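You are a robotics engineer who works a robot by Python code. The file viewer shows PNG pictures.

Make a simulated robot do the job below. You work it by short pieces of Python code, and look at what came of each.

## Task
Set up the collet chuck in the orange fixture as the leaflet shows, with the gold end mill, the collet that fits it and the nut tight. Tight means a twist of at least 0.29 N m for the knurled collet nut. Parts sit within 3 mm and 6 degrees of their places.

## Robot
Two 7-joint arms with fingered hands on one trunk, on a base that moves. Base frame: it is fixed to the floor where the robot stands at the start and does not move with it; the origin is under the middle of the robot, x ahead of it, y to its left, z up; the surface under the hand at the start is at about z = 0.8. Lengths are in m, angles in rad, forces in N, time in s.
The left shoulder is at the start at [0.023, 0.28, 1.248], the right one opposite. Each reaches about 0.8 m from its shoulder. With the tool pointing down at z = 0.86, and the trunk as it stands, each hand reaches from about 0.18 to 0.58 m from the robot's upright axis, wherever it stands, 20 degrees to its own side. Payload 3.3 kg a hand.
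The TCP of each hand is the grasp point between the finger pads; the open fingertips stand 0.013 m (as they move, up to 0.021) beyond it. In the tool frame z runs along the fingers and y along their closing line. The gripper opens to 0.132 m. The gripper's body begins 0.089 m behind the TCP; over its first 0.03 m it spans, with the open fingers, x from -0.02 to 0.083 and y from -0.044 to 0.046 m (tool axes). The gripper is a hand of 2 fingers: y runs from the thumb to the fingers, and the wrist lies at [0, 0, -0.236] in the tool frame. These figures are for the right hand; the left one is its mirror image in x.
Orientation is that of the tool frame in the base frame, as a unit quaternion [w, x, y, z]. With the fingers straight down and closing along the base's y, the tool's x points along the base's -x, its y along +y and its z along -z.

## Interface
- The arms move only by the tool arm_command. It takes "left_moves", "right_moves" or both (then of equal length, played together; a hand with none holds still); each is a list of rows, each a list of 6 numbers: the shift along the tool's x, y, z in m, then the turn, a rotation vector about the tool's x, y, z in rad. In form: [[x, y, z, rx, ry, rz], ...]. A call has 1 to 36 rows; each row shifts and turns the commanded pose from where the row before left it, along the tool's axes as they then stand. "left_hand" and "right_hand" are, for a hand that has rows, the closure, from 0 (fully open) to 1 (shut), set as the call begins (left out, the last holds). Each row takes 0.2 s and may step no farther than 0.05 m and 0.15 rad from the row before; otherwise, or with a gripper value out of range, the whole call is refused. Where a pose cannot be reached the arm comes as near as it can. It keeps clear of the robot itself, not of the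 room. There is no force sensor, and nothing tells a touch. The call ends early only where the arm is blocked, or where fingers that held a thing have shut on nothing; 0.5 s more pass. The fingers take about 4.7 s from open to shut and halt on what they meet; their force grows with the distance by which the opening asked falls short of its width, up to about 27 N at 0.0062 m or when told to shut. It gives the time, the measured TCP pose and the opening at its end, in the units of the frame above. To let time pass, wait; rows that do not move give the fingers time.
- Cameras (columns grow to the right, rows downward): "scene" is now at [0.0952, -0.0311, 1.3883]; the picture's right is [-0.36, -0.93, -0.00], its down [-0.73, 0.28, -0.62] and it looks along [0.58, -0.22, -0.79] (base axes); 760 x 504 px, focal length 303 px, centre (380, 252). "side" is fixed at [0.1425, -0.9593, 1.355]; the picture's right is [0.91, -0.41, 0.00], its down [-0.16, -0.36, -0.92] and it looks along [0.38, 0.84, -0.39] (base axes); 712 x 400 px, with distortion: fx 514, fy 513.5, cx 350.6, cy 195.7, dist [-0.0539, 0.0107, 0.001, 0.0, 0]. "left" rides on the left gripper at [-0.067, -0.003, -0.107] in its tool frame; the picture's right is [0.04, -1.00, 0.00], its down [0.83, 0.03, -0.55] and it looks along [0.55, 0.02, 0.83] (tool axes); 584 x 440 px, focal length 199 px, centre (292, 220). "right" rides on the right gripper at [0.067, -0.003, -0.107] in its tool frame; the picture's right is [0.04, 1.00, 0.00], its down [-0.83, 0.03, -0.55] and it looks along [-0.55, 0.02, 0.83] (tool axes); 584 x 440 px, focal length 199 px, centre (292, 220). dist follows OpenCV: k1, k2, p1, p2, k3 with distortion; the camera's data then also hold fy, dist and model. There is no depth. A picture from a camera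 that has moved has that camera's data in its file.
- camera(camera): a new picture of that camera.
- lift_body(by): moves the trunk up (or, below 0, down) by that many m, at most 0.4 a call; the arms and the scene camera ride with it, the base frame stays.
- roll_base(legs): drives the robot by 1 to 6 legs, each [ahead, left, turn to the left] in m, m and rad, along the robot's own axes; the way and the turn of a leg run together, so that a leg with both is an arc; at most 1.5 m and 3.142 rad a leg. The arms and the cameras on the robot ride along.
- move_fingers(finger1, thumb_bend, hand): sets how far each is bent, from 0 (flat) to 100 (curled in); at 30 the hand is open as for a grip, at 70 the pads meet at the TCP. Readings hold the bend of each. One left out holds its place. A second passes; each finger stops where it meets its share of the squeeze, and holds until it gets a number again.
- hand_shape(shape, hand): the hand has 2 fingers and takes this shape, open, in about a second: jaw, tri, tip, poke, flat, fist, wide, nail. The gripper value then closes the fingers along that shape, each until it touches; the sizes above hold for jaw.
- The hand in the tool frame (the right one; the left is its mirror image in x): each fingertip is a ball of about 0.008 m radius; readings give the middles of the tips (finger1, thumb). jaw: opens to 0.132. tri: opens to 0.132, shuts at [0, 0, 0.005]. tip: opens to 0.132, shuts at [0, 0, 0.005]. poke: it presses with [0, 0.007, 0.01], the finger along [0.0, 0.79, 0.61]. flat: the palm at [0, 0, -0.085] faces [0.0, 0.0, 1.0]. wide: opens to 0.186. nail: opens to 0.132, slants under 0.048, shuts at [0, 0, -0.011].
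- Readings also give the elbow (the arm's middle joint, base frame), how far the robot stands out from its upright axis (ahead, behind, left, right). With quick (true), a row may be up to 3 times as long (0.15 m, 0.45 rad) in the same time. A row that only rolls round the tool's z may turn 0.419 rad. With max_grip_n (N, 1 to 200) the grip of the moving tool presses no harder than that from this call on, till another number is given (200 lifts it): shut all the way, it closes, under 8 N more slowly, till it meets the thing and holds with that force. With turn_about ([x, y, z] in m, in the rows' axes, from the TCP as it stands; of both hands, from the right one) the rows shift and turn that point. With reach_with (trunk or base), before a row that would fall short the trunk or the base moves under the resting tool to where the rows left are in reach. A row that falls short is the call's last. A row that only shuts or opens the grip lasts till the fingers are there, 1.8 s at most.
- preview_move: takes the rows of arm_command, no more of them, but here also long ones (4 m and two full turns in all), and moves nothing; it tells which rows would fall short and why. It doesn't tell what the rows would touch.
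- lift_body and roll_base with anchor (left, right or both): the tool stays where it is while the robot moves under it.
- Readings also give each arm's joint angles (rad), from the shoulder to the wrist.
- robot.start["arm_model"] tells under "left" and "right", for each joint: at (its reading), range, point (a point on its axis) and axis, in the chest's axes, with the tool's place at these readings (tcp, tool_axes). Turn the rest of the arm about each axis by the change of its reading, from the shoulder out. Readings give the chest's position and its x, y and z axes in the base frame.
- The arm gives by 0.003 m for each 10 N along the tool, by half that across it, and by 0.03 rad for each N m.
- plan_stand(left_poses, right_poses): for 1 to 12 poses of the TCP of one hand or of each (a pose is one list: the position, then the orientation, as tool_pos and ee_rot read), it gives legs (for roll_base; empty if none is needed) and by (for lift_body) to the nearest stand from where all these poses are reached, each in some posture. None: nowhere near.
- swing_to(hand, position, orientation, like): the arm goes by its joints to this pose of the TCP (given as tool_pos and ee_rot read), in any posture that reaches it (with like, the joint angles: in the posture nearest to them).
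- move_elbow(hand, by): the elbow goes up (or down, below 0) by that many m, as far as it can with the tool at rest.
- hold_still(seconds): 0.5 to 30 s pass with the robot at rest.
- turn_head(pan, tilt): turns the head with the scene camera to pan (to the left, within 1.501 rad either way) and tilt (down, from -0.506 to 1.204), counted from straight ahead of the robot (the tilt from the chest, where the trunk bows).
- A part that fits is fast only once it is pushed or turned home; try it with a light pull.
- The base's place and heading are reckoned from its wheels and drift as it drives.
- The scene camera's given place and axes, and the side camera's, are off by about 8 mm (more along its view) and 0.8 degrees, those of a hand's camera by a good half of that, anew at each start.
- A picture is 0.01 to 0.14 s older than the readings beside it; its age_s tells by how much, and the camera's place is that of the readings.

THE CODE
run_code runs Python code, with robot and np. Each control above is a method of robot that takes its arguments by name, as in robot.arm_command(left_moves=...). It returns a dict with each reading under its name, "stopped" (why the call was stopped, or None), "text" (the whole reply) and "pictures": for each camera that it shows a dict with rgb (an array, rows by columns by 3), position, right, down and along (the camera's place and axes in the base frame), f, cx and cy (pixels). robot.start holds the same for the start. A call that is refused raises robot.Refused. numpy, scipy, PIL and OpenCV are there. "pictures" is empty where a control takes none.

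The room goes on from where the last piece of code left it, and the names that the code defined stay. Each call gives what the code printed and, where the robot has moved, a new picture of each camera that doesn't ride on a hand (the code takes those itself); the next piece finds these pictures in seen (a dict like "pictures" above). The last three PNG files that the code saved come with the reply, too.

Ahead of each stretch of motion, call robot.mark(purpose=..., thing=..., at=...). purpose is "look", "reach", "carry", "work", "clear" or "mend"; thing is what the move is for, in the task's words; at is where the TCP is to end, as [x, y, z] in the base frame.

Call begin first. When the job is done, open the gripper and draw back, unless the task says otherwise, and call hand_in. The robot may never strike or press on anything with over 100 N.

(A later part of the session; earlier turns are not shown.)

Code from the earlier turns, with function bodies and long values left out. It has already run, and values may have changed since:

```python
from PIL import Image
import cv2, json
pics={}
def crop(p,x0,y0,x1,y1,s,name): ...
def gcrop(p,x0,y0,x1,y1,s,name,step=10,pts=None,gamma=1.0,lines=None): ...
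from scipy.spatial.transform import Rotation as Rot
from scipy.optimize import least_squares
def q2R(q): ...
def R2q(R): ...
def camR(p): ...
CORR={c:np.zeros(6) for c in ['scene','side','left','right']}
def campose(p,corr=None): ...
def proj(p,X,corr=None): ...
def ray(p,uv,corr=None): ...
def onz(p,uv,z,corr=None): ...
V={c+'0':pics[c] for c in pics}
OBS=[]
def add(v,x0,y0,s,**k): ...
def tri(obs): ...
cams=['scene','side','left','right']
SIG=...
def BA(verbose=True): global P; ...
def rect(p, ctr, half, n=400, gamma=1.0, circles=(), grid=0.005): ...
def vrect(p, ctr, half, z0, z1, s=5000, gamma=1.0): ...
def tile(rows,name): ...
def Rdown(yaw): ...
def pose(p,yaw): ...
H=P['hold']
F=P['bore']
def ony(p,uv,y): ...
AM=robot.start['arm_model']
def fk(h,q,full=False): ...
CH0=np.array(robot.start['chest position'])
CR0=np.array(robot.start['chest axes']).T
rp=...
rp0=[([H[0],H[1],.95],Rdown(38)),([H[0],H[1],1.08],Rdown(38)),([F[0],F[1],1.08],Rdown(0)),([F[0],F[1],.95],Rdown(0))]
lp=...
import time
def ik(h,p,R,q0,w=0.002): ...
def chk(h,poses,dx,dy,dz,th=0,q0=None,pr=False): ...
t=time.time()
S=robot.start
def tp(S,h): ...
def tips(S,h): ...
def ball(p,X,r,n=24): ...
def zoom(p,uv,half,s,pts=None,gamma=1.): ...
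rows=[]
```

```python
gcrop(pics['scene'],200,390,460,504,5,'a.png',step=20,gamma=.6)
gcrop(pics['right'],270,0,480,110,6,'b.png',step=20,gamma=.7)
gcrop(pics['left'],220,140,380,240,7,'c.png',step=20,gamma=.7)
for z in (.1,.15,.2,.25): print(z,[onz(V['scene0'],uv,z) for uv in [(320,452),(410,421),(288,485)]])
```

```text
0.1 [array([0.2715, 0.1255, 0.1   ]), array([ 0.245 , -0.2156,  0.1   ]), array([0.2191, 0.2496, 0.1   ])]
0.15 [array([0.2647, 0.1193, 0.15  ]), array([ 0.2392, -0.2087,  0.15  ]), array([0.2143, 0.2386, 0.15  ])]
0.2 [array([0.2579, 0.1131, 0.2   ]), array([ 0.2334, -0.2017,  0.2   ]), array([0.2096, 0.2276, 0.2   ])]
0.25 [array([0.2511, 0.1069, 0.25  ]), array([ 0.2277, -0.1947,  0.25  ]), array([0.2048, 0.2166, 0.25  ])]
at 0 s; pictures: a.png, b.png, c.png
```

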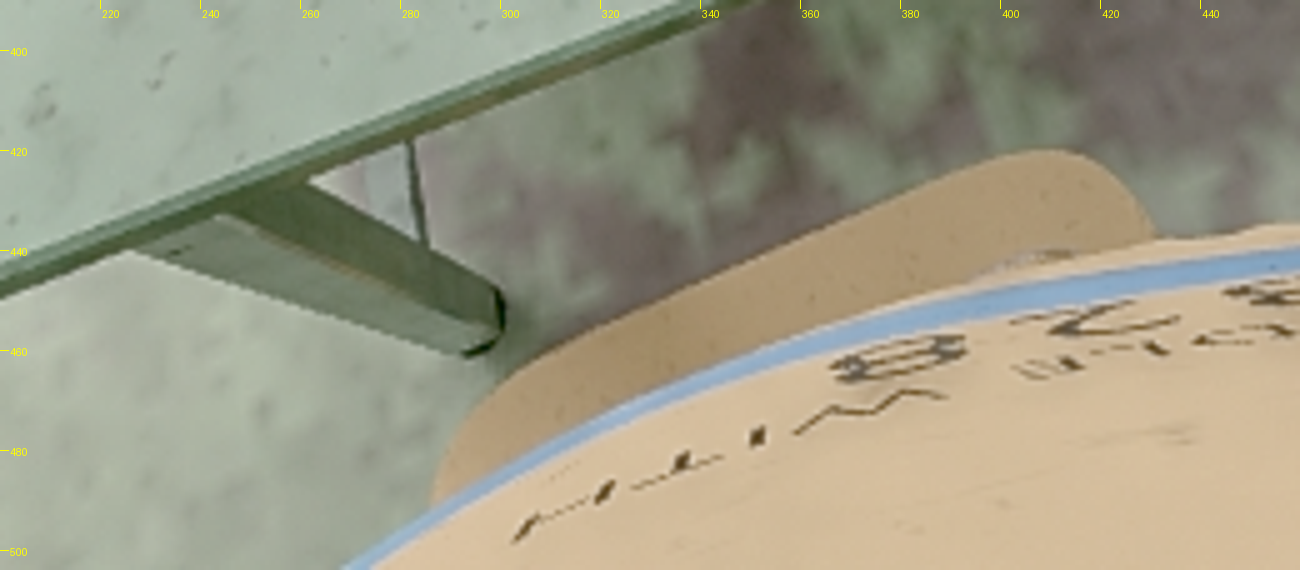

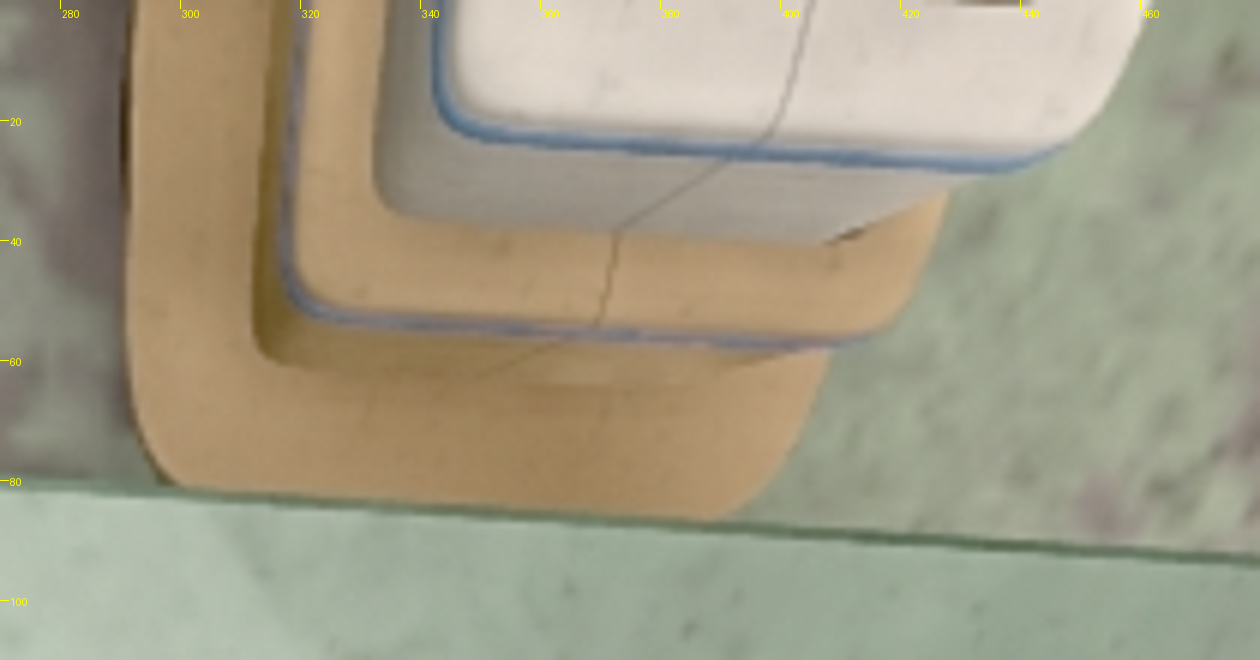

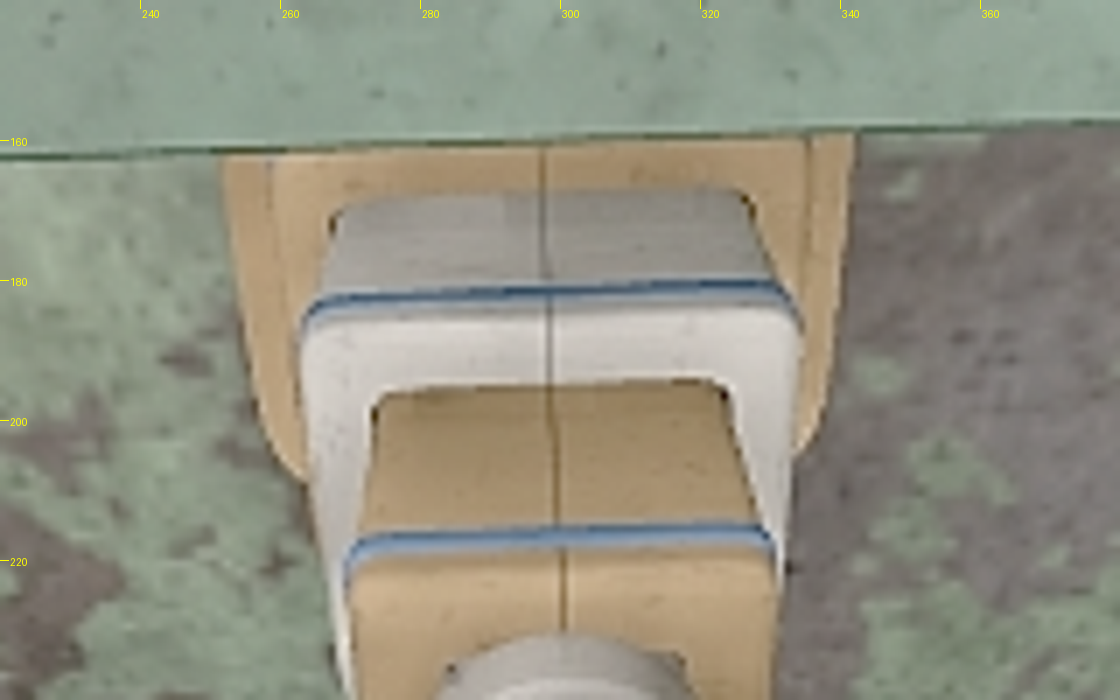

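```python
L0=np.array(S['left_tool_pos'])
for d in [(0,-.12),(0.05,-.19),(0.11,-.255)]: chk('left',[(L0,Rdown(0))],*d,0,pr=True)
print()
chk('right',[([H[0],H[1],1.05],Rdown(0)),([H[0],H[1],.955],Rdown(0)),([H[0],H[1],1.06],Rdown(0)),([F[0],F[1],1.06],Rdown(-38)),([F[0],F[1],.955],Rdown(-38))],.11,-.255,0,pr=True)
print()
chk('left',lp,.11,-.255,0,pr=True)
```

```text
[0.347 0.009 1.188] [ 2.6   0.14 -2.08  1.66 -1.15  0.97 -1.67] 0.0 0.32
[0.347 0.009 1.188] [ 2.69  0.43 -2.02  2.   -1.21  0.92 -1.62] 0.0 0.26
[0.347 0.009 1.188] [ 2.82  0.71 -1.97  2.29 -1.32  0.98 -1.62] 0.0 0.15

[ 0.617 -0.501  1.05 ] [ 2.06  0.12 -2.37  0.96 -1.23  0.8   0.78] 0.0 0.2
[ 0.617 -0.501  0.955] [ 1.83  0.18 -2.22  0.96 -1.2   0.53  0.8 ] 0.0 0.27
[ 0.617 -0.501  1.06 ] [ 2.08  0.1  -2.39  0.94 -1.24  0.83  0.77] 0.0 0.17
[ 0.446 -0.258  1.06 ] [ 2.22 -0.19 -1.91  1.53 -1.12  0.64  2.42] 0.0 0.21
[ 0.446 -0.258  0.955] [ 1.9  -0.21 -1.94  1.52 -1.15  0.33  2.4 ] 0.0 0.19

[0.393 0.034 0.83 ] [ 1.53  0.78 -2.04  2.11 -1.14 -0.29 -1.86] 0.0 0.32
[0.475 0.061 0.82 ] [ 1.51  0.73 -1.99  1.7  -1.11 -0.12 -2.19] 0.0 0.36
[ 0.473 -0.092  0.88 ] [ 1.72  0.28 -2.05  1.76 -1.11  0.05 -1.68] 0.0 0.36
[ 0.446 -0.258  1.08 ] [ 2.29 -0.21 -1.94  1.49 -1.08  0.73 -1.38] 0.0 0.19
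[ 0.446 -0.258  0.96 ] [ 1.93 -0.23 -1.96  1.5  -1.12  0.37 -1.39] 0.0 0.17
at 0 s; pictures: none, as the robot has not moved
```

```python
def show(r,hs=('left','right')):
    print('stopped:',r['stopped'],'t',r['clock'],'base',r['robot x, y, heading'],'chest',r['chest position'])
    for h in hs:
        p,R=tp(r,h); yaw=np.degrees(np.arctan2(-R[0,1],R[1,1]))
        print(h,p,'yaw %.2f'%yaw,'z-axis',R[:,2],'w',r[h+'_gripper_width'],'bend',r[h+'_bend'],'tips',r[h+'_fingertips'],'q',r[h+'_joint angles'])
robot.mark(purpose='reach',thing='collet chuck in the blue stand',at=[0.4445,-0.4925,1.18])
S=robot.roll_base(legs=[[0,-0.12,0],[0.108,-0.135,0]],anchor='left')
print(S['text']); show(S)
```

```text
clock: 6.7
left_tool_pos: [0.3434, 0.013, 1.1875]
left_ee_rot: [-0.001, 0.001, 1.0, 0.0]
left_gripper_width: 0.132
left_shape: jaw
left_bend: [30.0, 30.0]
left_fingertips: [[-0.0003, 0.0736, 0.0055], [-0.0002, -0.0756, 0.0045]]
left_joint angles: [2.967, 0.66, -2.169, 2.304, -1.14, 0.995, -1.607]
left_elbow: [0.1906, 0.1858, 1.4853]
right_tool_pos: [0.4377, -0.4889, 1.1801]
right_ee_rot: [-0.001, 0.0, 1.0, 0.001]
right_gripper_width: 0.1321
right_shape: jaw
right_bend: [30.0, 30.0]
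right_fingertips: [[0.0002, 0.0736, 0.0053], [-0.0001, -0.0738, 0.0045]]
right_joint angles: [2.538, 0.496, -1.953, 1.869, -1.459, 0.813, 1.255]
right_elbow: [0.2932, -0.6503, 1.461]
trunk travel left (down, up): [-0.529, 0.232]
robot x, y, heading: [0.1072, -0.252, -0.004]
stands out: [0.381, 0.305, 0.512, 0.462]
chest position: [0.1105, -0.2521, 1.2476]
chest axes: [[0.9999, -0.0013, -0.0163], [0.0013, 1.0, -0.0002], [0.0163, 0.0002, 0.9999]]
head pan, tilt: [-0.367, 0.902]
stopped: None t 6.7 base [0.1072, -0.252, -0.004] chest [0.1105, -0.2521, 1.2476]
left [0.3434 0.013  1.1875] yaw -0.11 z-axis [-0.002  0.    -1.   ] w 0.132 bend [30.0, 30.0] tips [[-0.0003, 0.0736, 0.0055], [-0.0002, -0.0756, 0.0045]] q [2.967, 0.66, -2.169, 2.304, -1.14, 0.995, -1.607]
right [ 0.4377 -0.4889  1.1801] yaw -0.00 z-axis [-0.002  0.002 -1.   ] w 0.1321 bend [30.0, 30.0] tips [[0.0002, 0.0736, 0.0053], [-0.0001, -0.0738, 0.0045]] q [2.538, 0.496, -1.953, 1.869, -1.459, 0.813, 1.255]
at 7 s; pictures: scene, side
```

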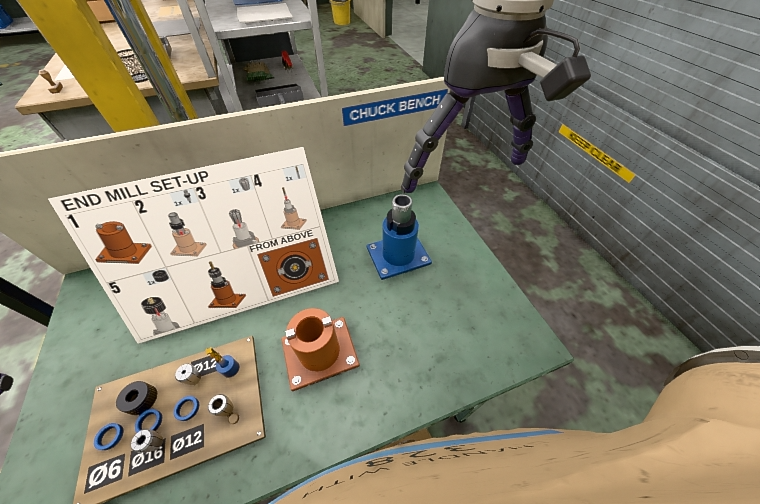

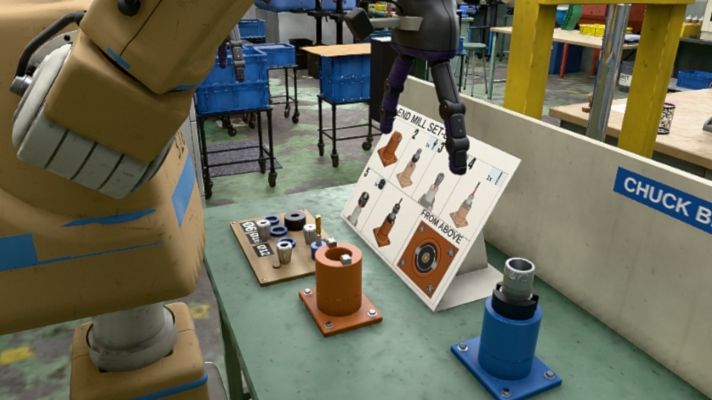

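```python
for v in V: V[v]['stand']=0; V[v]['S']=robot.start
def snap(tag,cs=('scene','side','left','right')):
    global S
    for c in cs:
        r=robot.camera(camera=c); p=r['pictures'][c]; p['cam']=c; p['stand']=0 if c=='side' else 1
        p['S']={k:x for k,x in r.items() if k!='pictures'} if 'left_tool_pos' in r else {k:x for k,x in S.items() if k!='pictures'}
        V[c+tag]=p
    return r
r=snap('1'); print(r['text'])
Image.fromarray(np.hstack([V['left1']['rgb'],V['right1']['rgb']])).save('a.png')
gcrop(V['scene1'],40,140,350,350,5,'b.png',step=20)
gcrop(V['scene1'],70,325,275,504,7,'c.png',pts=[proj(V['scene1'],P[n]) for n in P])
```

```text
taken
at 7 s; pictures: a.png, b.png, c.png
```

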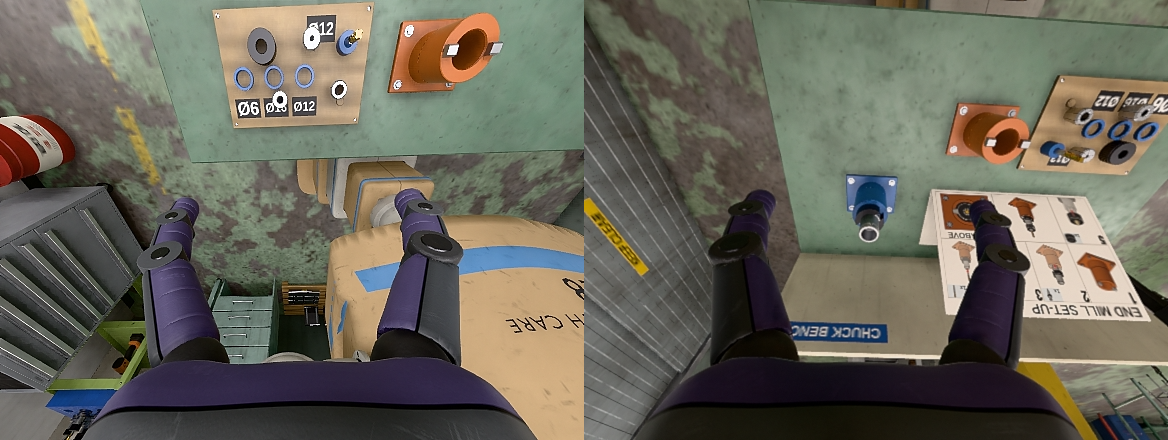

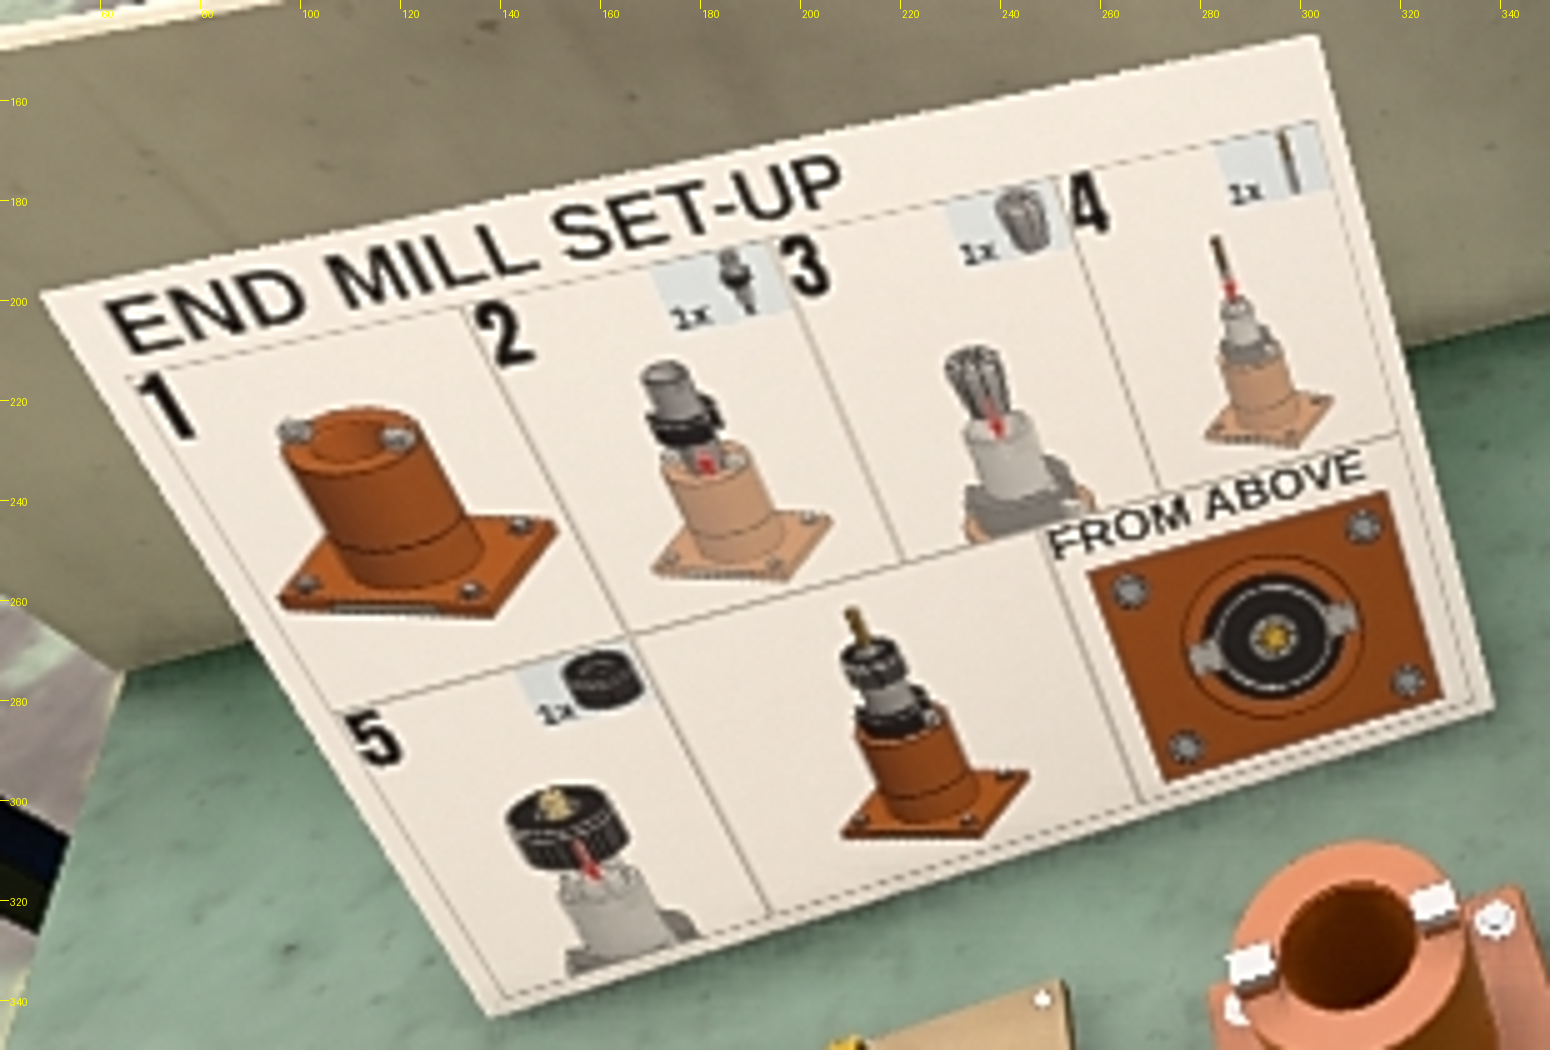

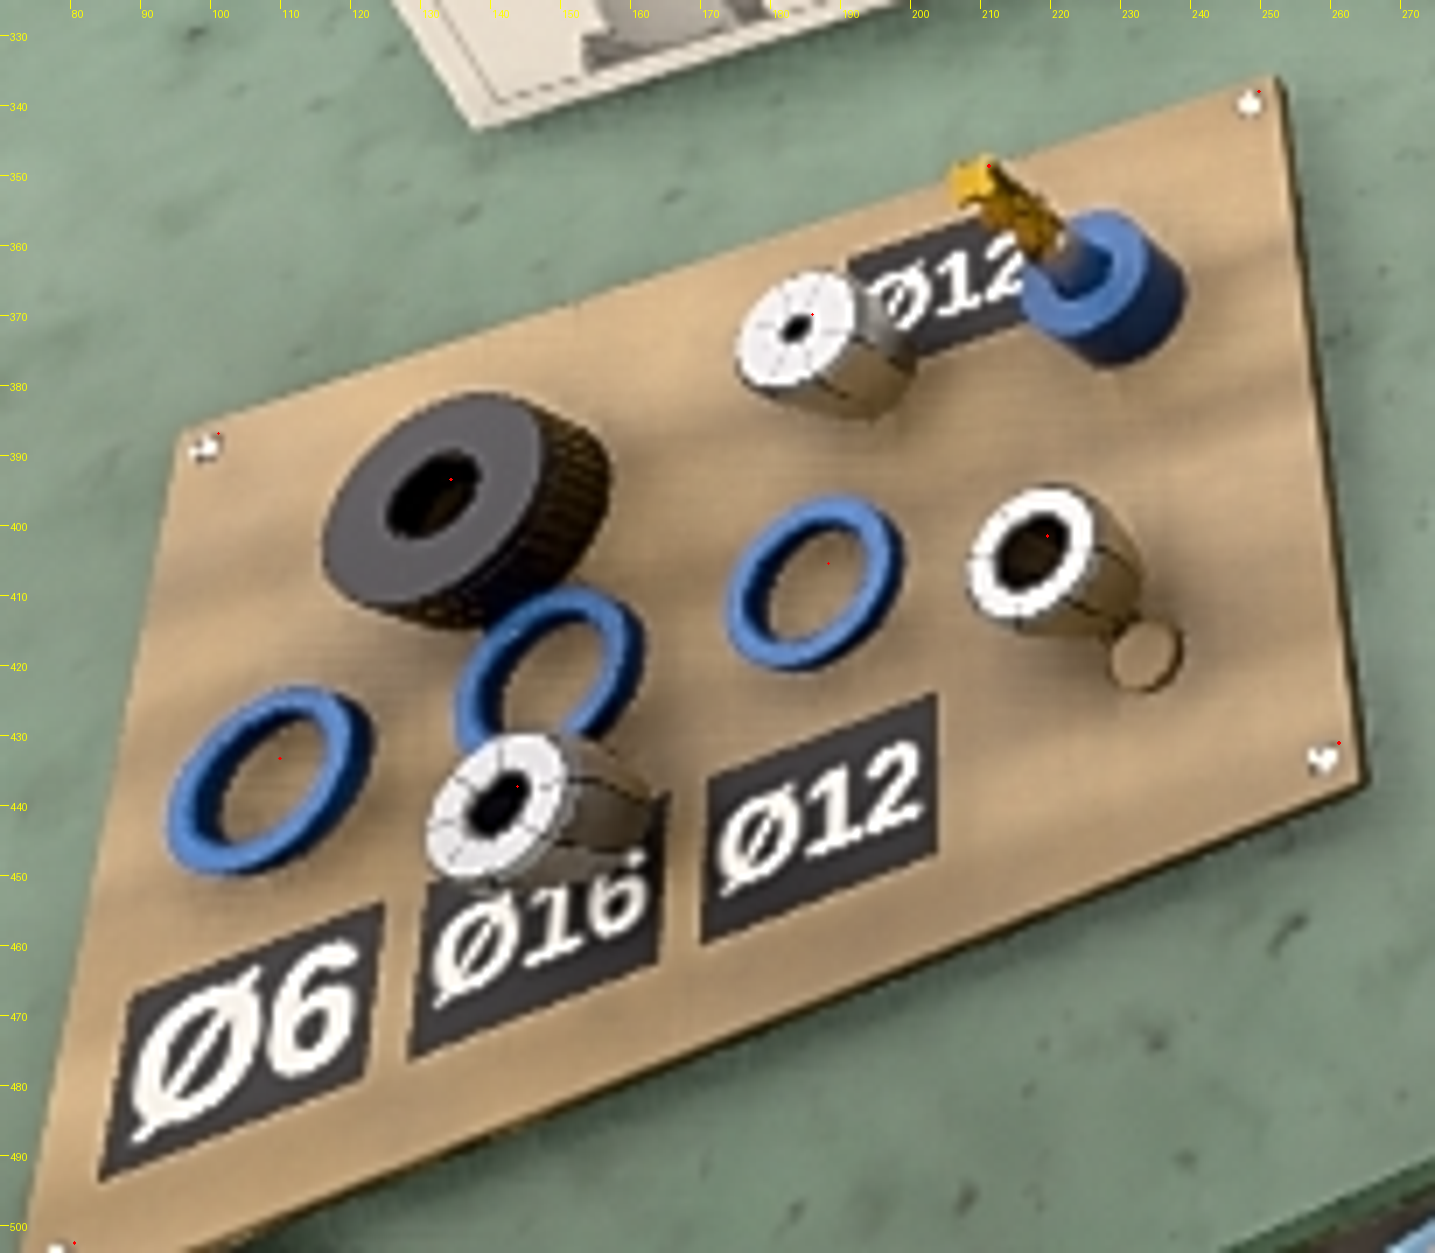

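```python
gcrop(V['scene1'],275,185,440,395,6,'a.png')
gcrop(V['right1'],250,90,460,250,7,'b.png',gamma=.8)
gcrop(V['right1'],440,65,584,185,6,'/tmp/1.bmp'); gcrop(V['left1'],205,0,515,135,5,'/tmp/2.bmp'); gcrop(V['side1'],365,90,485,190,6,'/tmp/3.bmp',gamma=.6)
tile([[np.array(Image.open('/tmp/1.bmp')),np.array(Image.open('/tmp/3.bmp'))],[np.array(Image.open('/tmp/2.bmp'))]],'c.png')
```

```text
at 7 s; pictures: a.png, b.png, c.png
```

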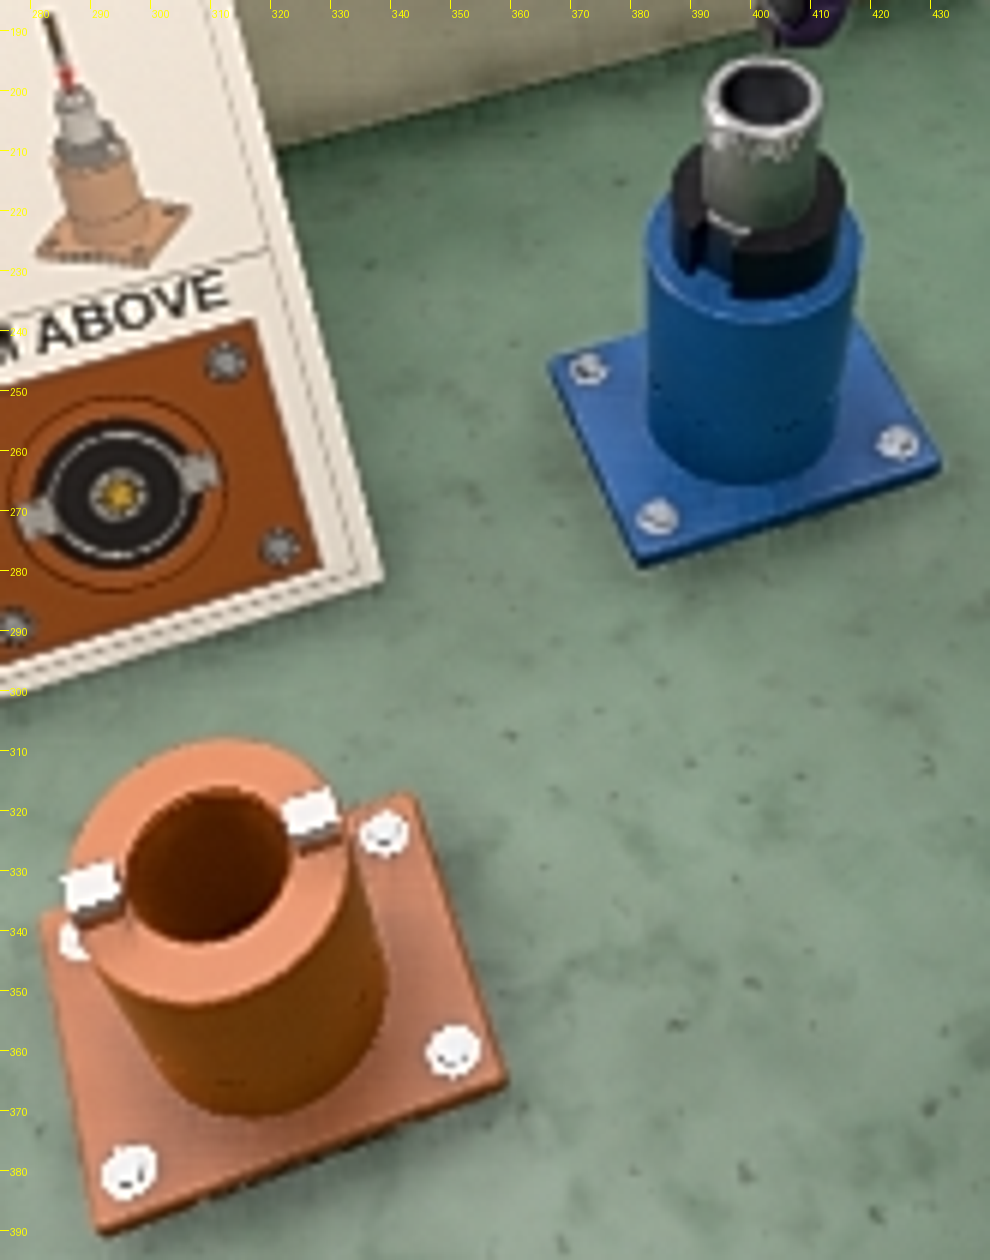

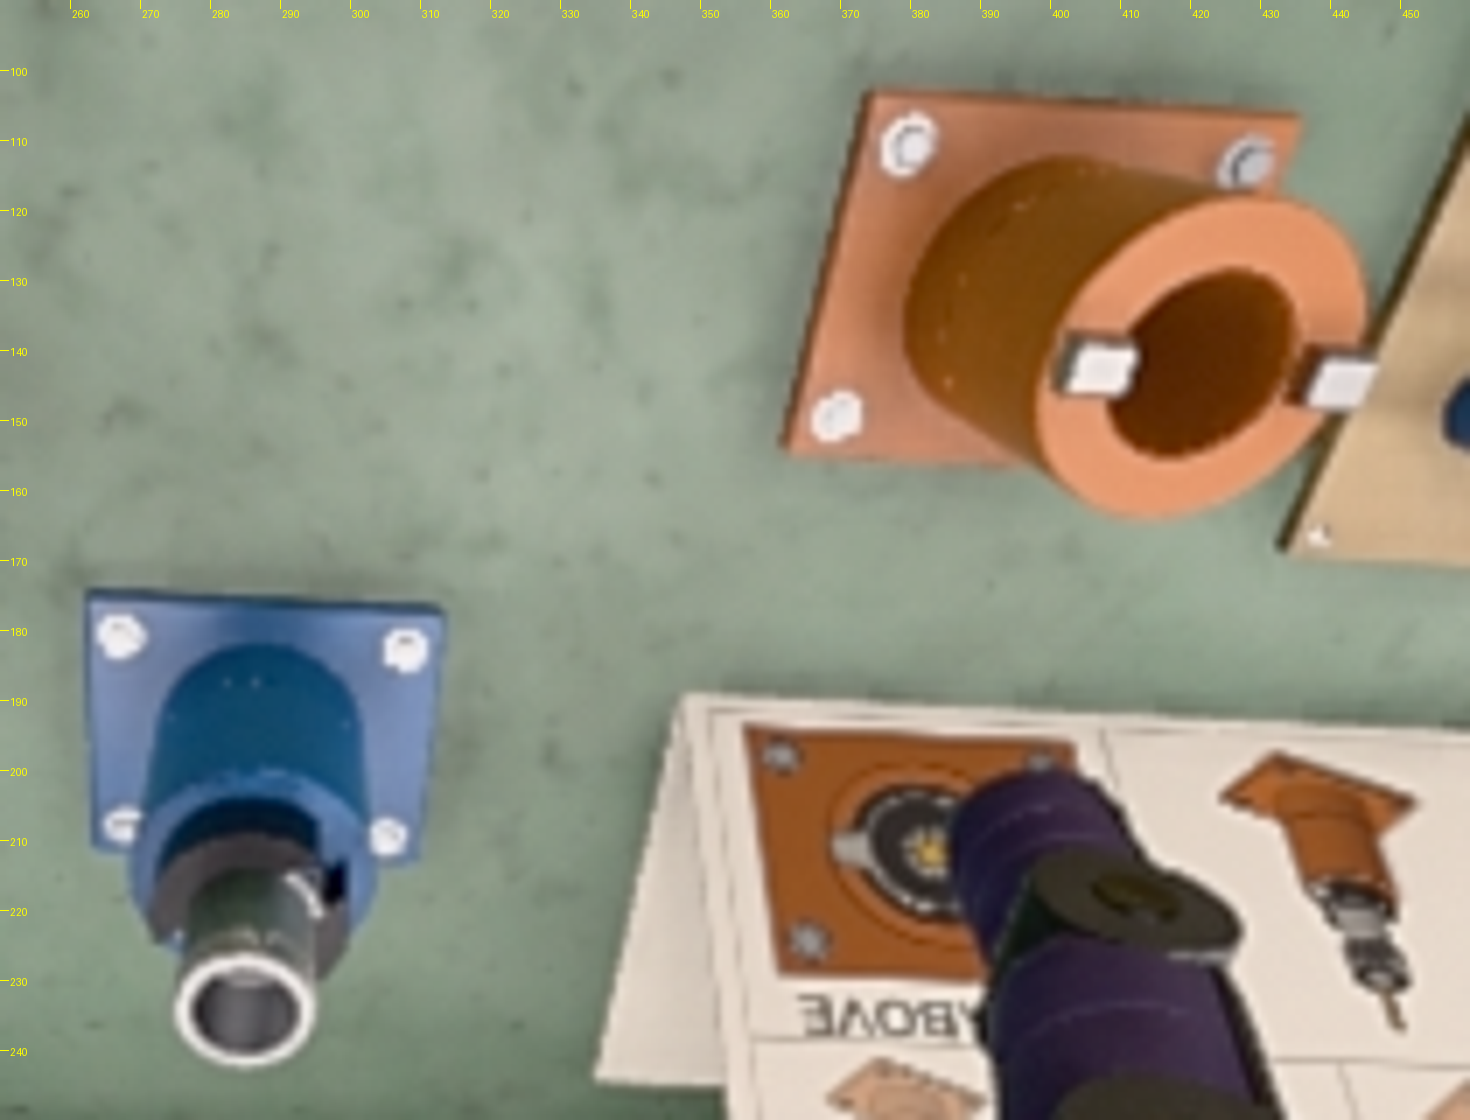

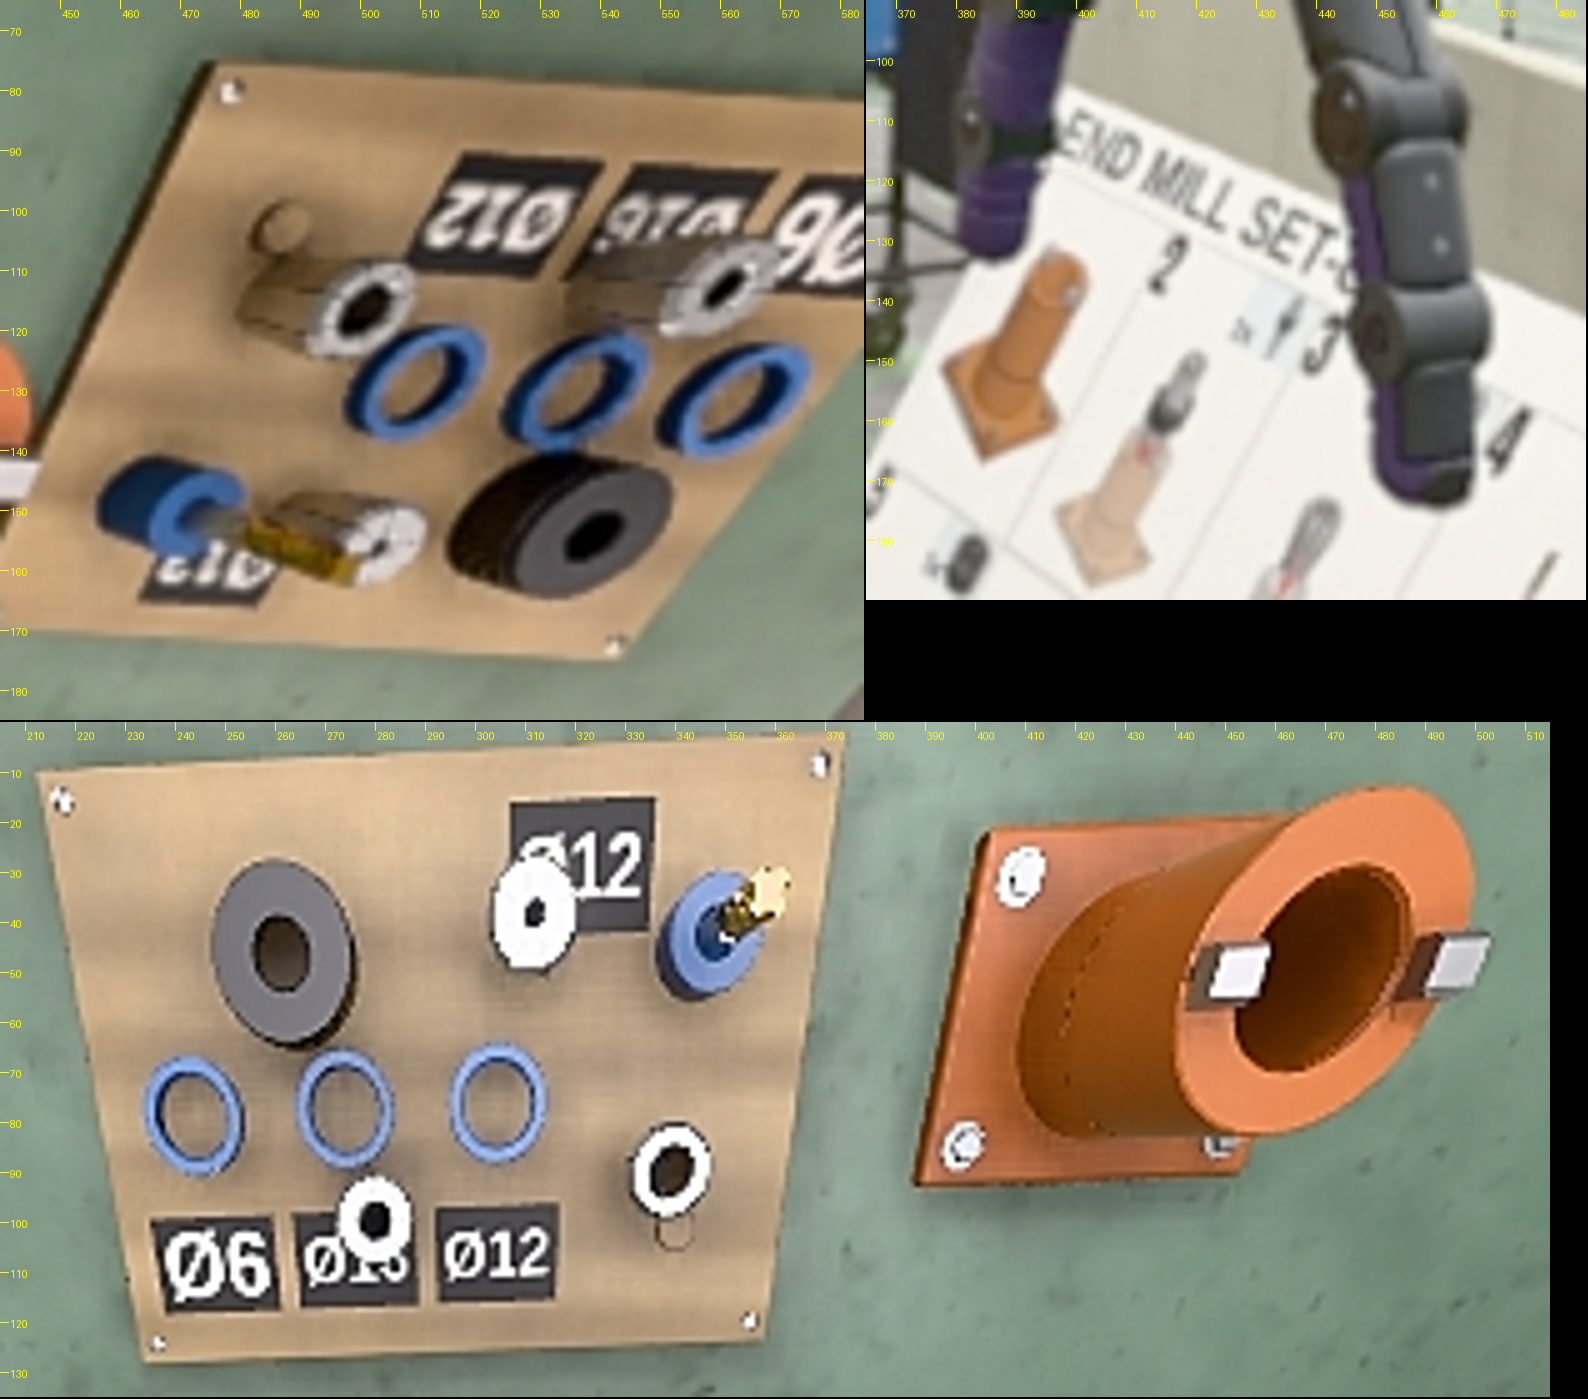

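```python
add('scene1',70,325,7,sFL=(204,448),sFR=(1249,103),sNR=(1323,759),nut=(433,494),c6=(796,328),c16=(1031,552),c12=(498,804),mill=(972,180),r6=(263,777),r12=(811,580))
add('scene1',275,185,6,kL=(91,884),kR=(310,812),fNL=(129,1169),fNR=(453,1049),fFR=(384,831),bore=(209,863),hold=(763,96),bFL=(587,369),bNL=(657,515),bNR=(898,441))
add('right1',250,90,7,kR=(1103,370),kL=(1342,383),fNR=(910,146),fNL=(1247,163),fFR=(838,416),bore=(1199,366),sFR=(1319,535),hold=(245,1010),bNR=(120,637),bNL=(405,650),bFL=(386,836))
add('right1',440,65,6,sNR=(231,92),sFL=(616,646),nut=(595,535),c16=(363,309),c12=(724,288),c6=(378,545))
add('left1',205,-722/5,5,sFL=(62,801),sFR=(821,764),sNR=(751,1321),sNL=(158,1343),nut=(281,953),c6=(535,913),c16=(672,1170),c12=(375,1220),mill=(769,890),r6=(192,1115),r12=(499,1103),kL=(1240,971),kR=(1457,961),fFL=(1022,876),fNL=(963,1145),bore=(1322,972))
add('side0',220,190,6,fFR=(914,735))
add('scene0',200,90,5,lBL=(303,882),lTL=(55,222),lTR=(1013,47),lBR=(1095,659))
add('side0',330,95,5,lBL=(55,605),lTL=(343,46),lTR=(957,322),lBR=(523,1085))
add('scene1',40,140,5,lBL=(492,1018),lTL=(38,293),lTR=(1317,35),lBR=(1495,708))
T0=np.zeros(3)
def rv(v): return cv2.Rodrigues(np.asarray(v,float))[0]
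def campose(p,corr=None):
    c,t0,e=(CORR[p['cam']],T0,p.get('e',np.zeros(6))) if corr is None else corr
    if 'R' not in p: p['R']=camR(p)
    R=p['R']; C=np.array(p['position'])+R@c[:3]; R=R@rv(c[3:])
    if p['cam'] in('left','right'):
        piv=np.array(p['S'][p['cam']+'_tool_pos']); E=rv(e[3:]); C=piv+E@(C-piv)+e[:3]; R=E@R
    elif p['cam']=='scene': C=C+e[:3]; R=rv(e[3:])@R
    if p['stand']==0:
        Z=rv([0,0,t0[2]]); C=Z@C+[t0[0],t0[1],0]; R=Z@R
    return C,R
SG={}   # (view,name)->sigma px
FIX=[]  # (view, X, uv, sigma(2))
def BA(verbose=True,only=None):
    global P,T0
    cnt={}
    for o in OBS: cnt[o[1]]=cnt.get(o[1],0)+1
    names=sorted(n for n in cnt if cnt[n]>1)
    X0=np.array([tri([(v,uv) for v,m,uv in OBS if m==n]) for n in names])
    ob=[o for o in OBS if o[1] in names]; vs=sorted({o[0] for o in ob}); ob=[o for v in vs for o in ob if o[0]==v]
    grp=[([names.index(o[1]) for o in ob if o[0]==v],np.array([o[2] for o in ob if o[0]==v]),np.array([SG.get((o[0],o[1]),.3) for o in ob if o[0]==v])[:,None]) for v in vs]
    nv=len(vs); o0=27+6*nv; se=np.array([.0003]*3+[.0012]*3)
    def res(x):
        cc={c:x[6*i:6*i+6] for i,c in enumerate(cams)}; t0=x[24:27]; E=x[27:o0].reshape(-1,6); X=x[o0:].reshape(-1,3)
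        r=[((proj(V[v],X[g[0]],(cc[V[v]['cam']],t0,E[i]))-g[1])/g[2]).ravel() for i,(v,g) in enumerate(zip(vs,grp))]
        r+=[(proj(V[v],Xf,(cc[V[v]['cam']],t0,E[vs.index(v)] if v in vs else np.zeros(6)))-uv)/sg for v,Xf,uv,sg in FIX]
        r+=[cc[c]/SIG[c] for c in cams]+[t0/[.01,.01,.01],(E/se).ravel()]
        return np.concatenate(r)
    x0=np.r_[np.concatenate([CORR[c] for c in cams]),T0,np.concatenate([V[v].get('e',np.zeros(6)) for v in vs]),X0.ravel()]
    s=least_squares(res,x0,loss='soft_l1',f_scale=2.,x_scale='jac',max_nfev=25)
    for i,c in enumerate(cams): CORR[c]=s.x[6*i:6*i+6]
    T0=s.x[24:27]
    for i,v in enumerate(vs): V[v]['e']=s.x[27+6*i:33+6*i]
    for i,n in enumerate(names): P[n]=s.x[o0:].reshape(-1,3)[i]
    cov=np.sqrt(np.diag(np.linalg.inv(s.jac.T@s.jac)))
    if verbose:
        for i,c in enumerate(cams): print(c,CORR[c],cov[6*i:6*i+6])
        print('T0',T0)
        for i,n in enumerate(names):
            if only is None or n in only: print(n,P[n],cov[o0+3*i:o0+3+3*i])
        r=res(s.x)[:2*len(ob)].reshape(-1,2)
        print('rms',np.sqrt((r**2).mean()),[(o[0],o[1],np.round(e,1)) for o,e in zip(ob,r) if np.linalg.norm(e)>2.5])
        print('view noise rms',np.sqrt((s.x[27:o0].reshape(-1,6)**2).mean(0)))
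BA()
tile([[rect(V[v],P['hold']+[0,0,-.048],0.045,500,gamma=.5,circles=(.02,.0315)) for v in ['scene1','right1','side1']],
      [zoom(V[v],proj(V[v],X),32,6,ball(V[v],X,.008),.6) for v in ['side1','scene1'] for X in tips(S,'right')]],'a.png')
```

```text
scene [ 0.0057 -0.0044 -0.0034  0.0019 -0.0008  0.0008] [0.002  0.0021 0.0023 0.003  0.0026 0.0026]
side [ 0.0038  0.0055  0.0117 -0.0081  0.0071 -0.0001] [0.0027 0.0028 0.0033 0.003  0.0026 0.0031]
left [-0.0013  0.0018  0.0005 -0.0011 -0.0009 -0.0008] [0.002  0.0021 0.0022 0.0034 0.0029 0.0028]
right [ 0.001  -0.0001 -0.0001  0.0009 -0.0023 -0.0058] [0.0019 0.0019 0.0022 0.0033 0.0024 0.0024]
T0 [-0.002  0.002  0.001]
bFL [ 0.6518 -0.4446  0.8081] [0.0028 0.0023 0.0033]
bNL [ 0.5719 -0.4441  0.8091] [0.0025 0.0022 0.0028]
bNR [ 0.5717 -0.5483  0.8089] [0.0025 0.0023 0.0028]
bore [ 0.4432 -0.255   0.9068] [0.0022 0.002  0.0025]
c12 [0.3892 0.0356 0.8431] [0.0025 0.0023 0.0028]
c16 [ 0.4005 -0.0778  0.8434] [0.0024 0.0022 0.0027]
c6 [ 0.4757 -0.025   0.8434] [0.0025 0.0022 0.0028]
fFL [ 0.4836 -0.2031  0.8081] [0.0025 0.0022 0.003 ]
fFR [ 0.4827 -0.3074  0.8089] [0.0024 0.0022 0.0028]
fNL [ 0.4034 -0.2024  0.8088] [0.0024 0.0021 0.0027]
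fNR [ 0.4027 -0.3066  0.8091] [0.0024 0.0021 0.0027]
hold [ 0.612  -0.4962  0.9766] [0.0023 0.0021 0.0025]
kL [ 0.4434 -0.2239  0.9173] [0.0022 0.002  0.0025]
kR [ 0.443  -0.2858  0.9172] [0.0022 0.002  0.0025]
lBL [0.5928 0.0838 0.7971] [0.0029 0.0025 0.0033]
lBR [ 0.59   -0.3374  0.7974] [0.0026 0.0022 0.0029]
lTL [0.7414 0.0827 1.0602] [0.0028 0.0025 0.003 ]
lTR [ 0.7391 -0.338   1.06  ] [0.0025 0.0021 0.0027]
mill [ 0.4696 -0.0897  0.8988] [0.0023 0.0021 0.0026]
nut [0.4705 0.063  0.8329] [0.0026 0.0024 0.0029]
r12 [ 0.4251 -0.0142  0.812 ] [0.0025 0.0023 0.0029]
r6 [0.4262 0.1063 0.8124] [0.0026 0.0025 0.0031]
sFL [0.5184 0.1381 0.8046] [0.0027 0.0026 0.0032]
sFR [ 0.5161 -0.1269  0.8051] [0.0025 0.0022 0.0029]
sNL [0.344  0.1393 0.8038] [0.0027 0.0025 0.003 ]
sNR [ 0.342  -0.1258  0.804 ] [0.0025 0.0022 0.0027]
rms 0.5854669866206361 []
view noise rms [0.0001 0.     0.     0.0002 0.0004 0.0004]
at 7 s; pictures: a.png
```

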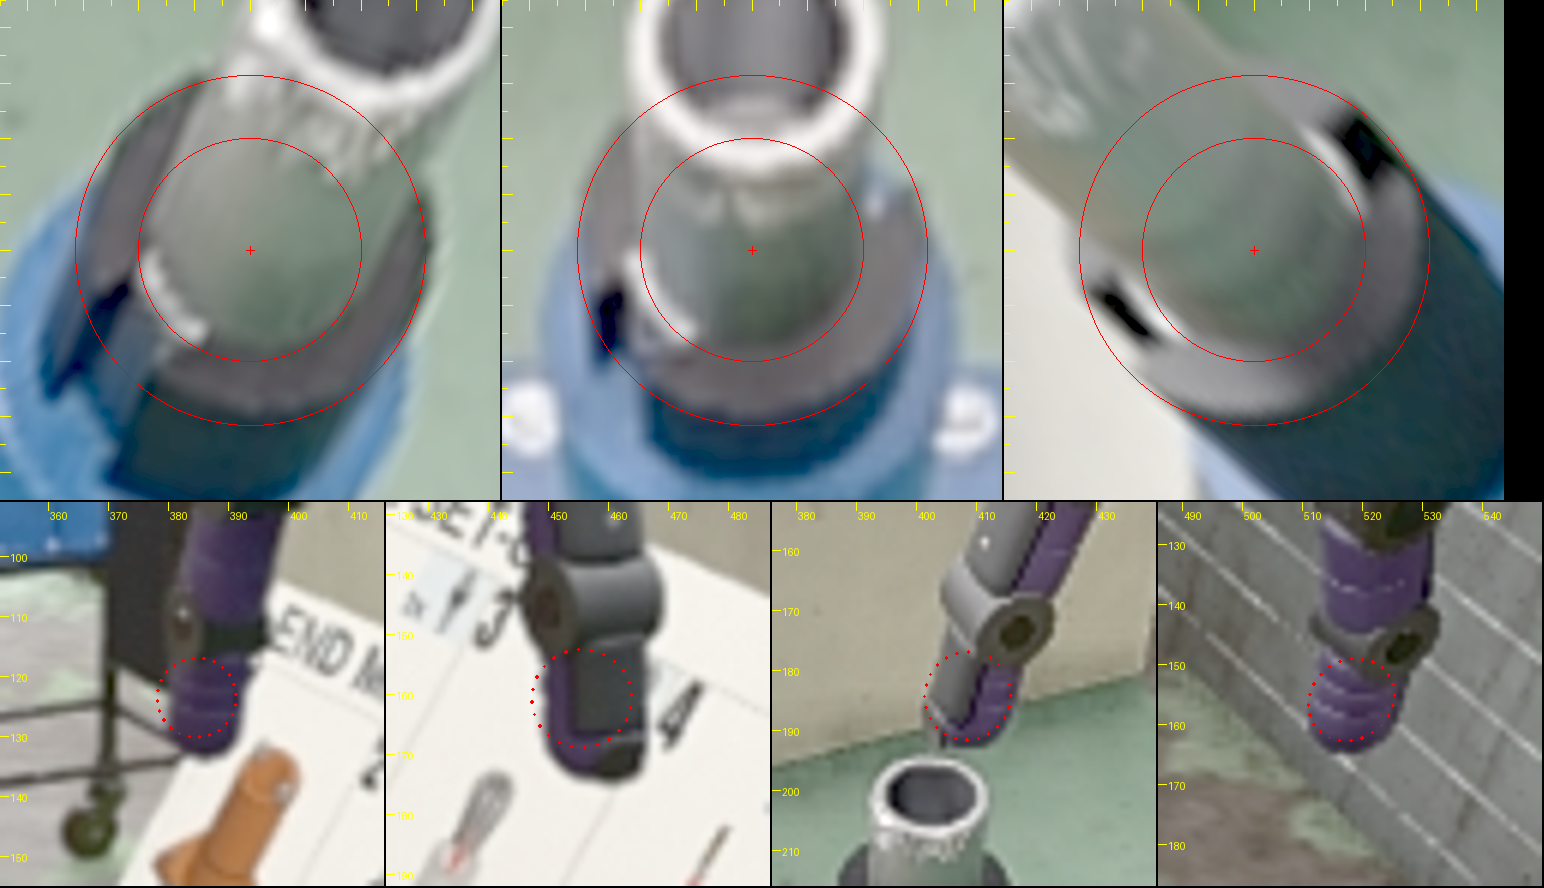

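```python
t1=tips(S,'right')
FIX+= [('side1',t1[0],np.array([386.2,127.]),np.array([.6,2.5])),('side1',t1[1],np.array([458.,166.3]),np.array([.6,3.]))]
BA(only=['hold','bore','sNR'])
from scipy.spatial.transform import Slerp
CMD={h:tp(S,h) for h in ('left','right')}
def smooth_path(pts,r=0.04):
    pts=[np.array(p,float) for p in pts]; out=[pts[0]]
    for i in range(1,len(pts)-1):
        a,b,c=pts[i-1],pts[i],pts[i+1]; rr=r[i-1] if np.ndim(r) else r
        la,lc=np.linalg.norm(a-b),np.linalg.norm(c-b)
        p0=b+(a-b)/la*min(rr,la*(1 if i==1 else .5)); p1=b+(c-b)/lc*min(rr,lc*(1 if i==len(pts)-2 else .5))
        for t in np.linspace(0,1,16): out.append((1-t)**2*p0+2*t*(1-t)*b+t*t*p1)
    out.append(pts[-1]); out=np.array(out)
    s=np.r_[0,np.cumsum(np.linalg.norm(np.diff(out,axis=0),axis=1)+1e-9)]
    return out,s
def plan(h,pts,R1=None,v=0.035,w=0.13,r=0.04,n=None,rot=(0,1),ease=True):
    p0,R0=CMD[h]; R1=R0 if R1 is None else R1
    path,s=smooth_path([p0]+list(pts),r); ang=np.linalg.norm(Rot.from_matrix(R0.T@R1).as_rotvec())
    need=max(s[-1]/v,ang/w/(rot[1]-rot[0]),1e-6)
    def prof(n):
        k=np.arange(n); return np.minimum(1,np.minimum((k+1)/2.5,(n-k)/3.)) if ease else np.ones(n)
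    if n is None:
        n=1
        while prof(n).sum()<need: n+=1
    u=np.cumsum(prof(n))/prof(n).sum()
    sl=Slerp([0,1],Rot.from_matrix([R0,R1]))
    return [(np.array([np.interp(x*s[-1],s,path[:,k]) for k in range(3)]),sl(float(np.clip((x-rot[0])/(rot[1]-rot[0]),0,1))).as_matrix()) for x in u]
def torows(h,poses):
    p,R=CMD[h]; rows=[]
    for q,Q in poses:
        rows.append([float(x) for x in np.r_[R.T@(q-p),Rot.from_matrix(R.T@Q).as_rotvec()]]); p,R=q,Q
    return rows
def clo(w): return float(np.clip(1-w/0.132,0,1))
def run(left=None,right=None,preview=True,**kw):
    global S
    a={h+'_moves':torows(h,x) for h,x in (('left',left),('right',right)) if x}
    S=robot.arm_command(**a,**kw)
    for h,x in (('left',left),('right',right)):
        if x:
            CMD[h]=x[-1]; p,R=tp(S,h)
            print(h,'rows',len(x),'err mm',(p-x[-1][0])*1e3,'rot mrad',Rot.from_matrix(R@x[-1][1].T).as_rotvec()*1e3)
    show(S,[h for h,x in (('left',left),('right',right)) if x])
    if S['stopped']: print(S['text'])
    return S
def prev(h,x): 
    t=robot.preview_move(**{h+'_moves':torows(h,x)})['text']; print(t); return t
H=P['hold']
x=plan('right',[[H[0],H[1],1.09],[H[0],H[1],1.015]],Rdown(0),r=0.06)
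t=prev('right',x)
```

```text
scene [ 0.0049 -0.0045 -0.0055  0.0022 -0.0008  0.0009] [0.002  0.0016 0.0019 0.0029 0.0026 0.0025]
side [ 0.0017  0.003   0.0128 -0.008   0.0074 -0.0005] [0.0019 0.0023 0.0032 0.0029 0.0025 0.0031]
left [-0.002   0.0038 -0.0006 -0.0013 -0.0012 -0.0008] [0.002  0.0018 0.0018 0.0034 0.0028 0.0028]
right [ 0.0025  0.0001 -0.0023  0.0007 -0.0023 -0.0057] [0.0017 0.0014 0.0019 0.0032 0.0024 0.0023]
T0 [-0.002   0.0018  0.0008]
bore [ 0.442  -0.2538  0.9094] [0.0016 0.002  0.002 ]
hold [ 0.6104 -0.4945  0.9792] [0.0015 0.0019 0.0021]
sNR [ 0.341  -0.1247  0.8067] [0.0018 0.0021 0.0023]
rms 0.5864523631324432 []
view noise rms [0.0001 0.     0.     0.0002 0.0005 0.0003]
every row is in reach
right fingertips at the last pose, as now bent (base frame): [[0.61, -0.421, 1.011], [0.61, -0.569, 1.011]]
at 7 s; pictures: scene, side
```

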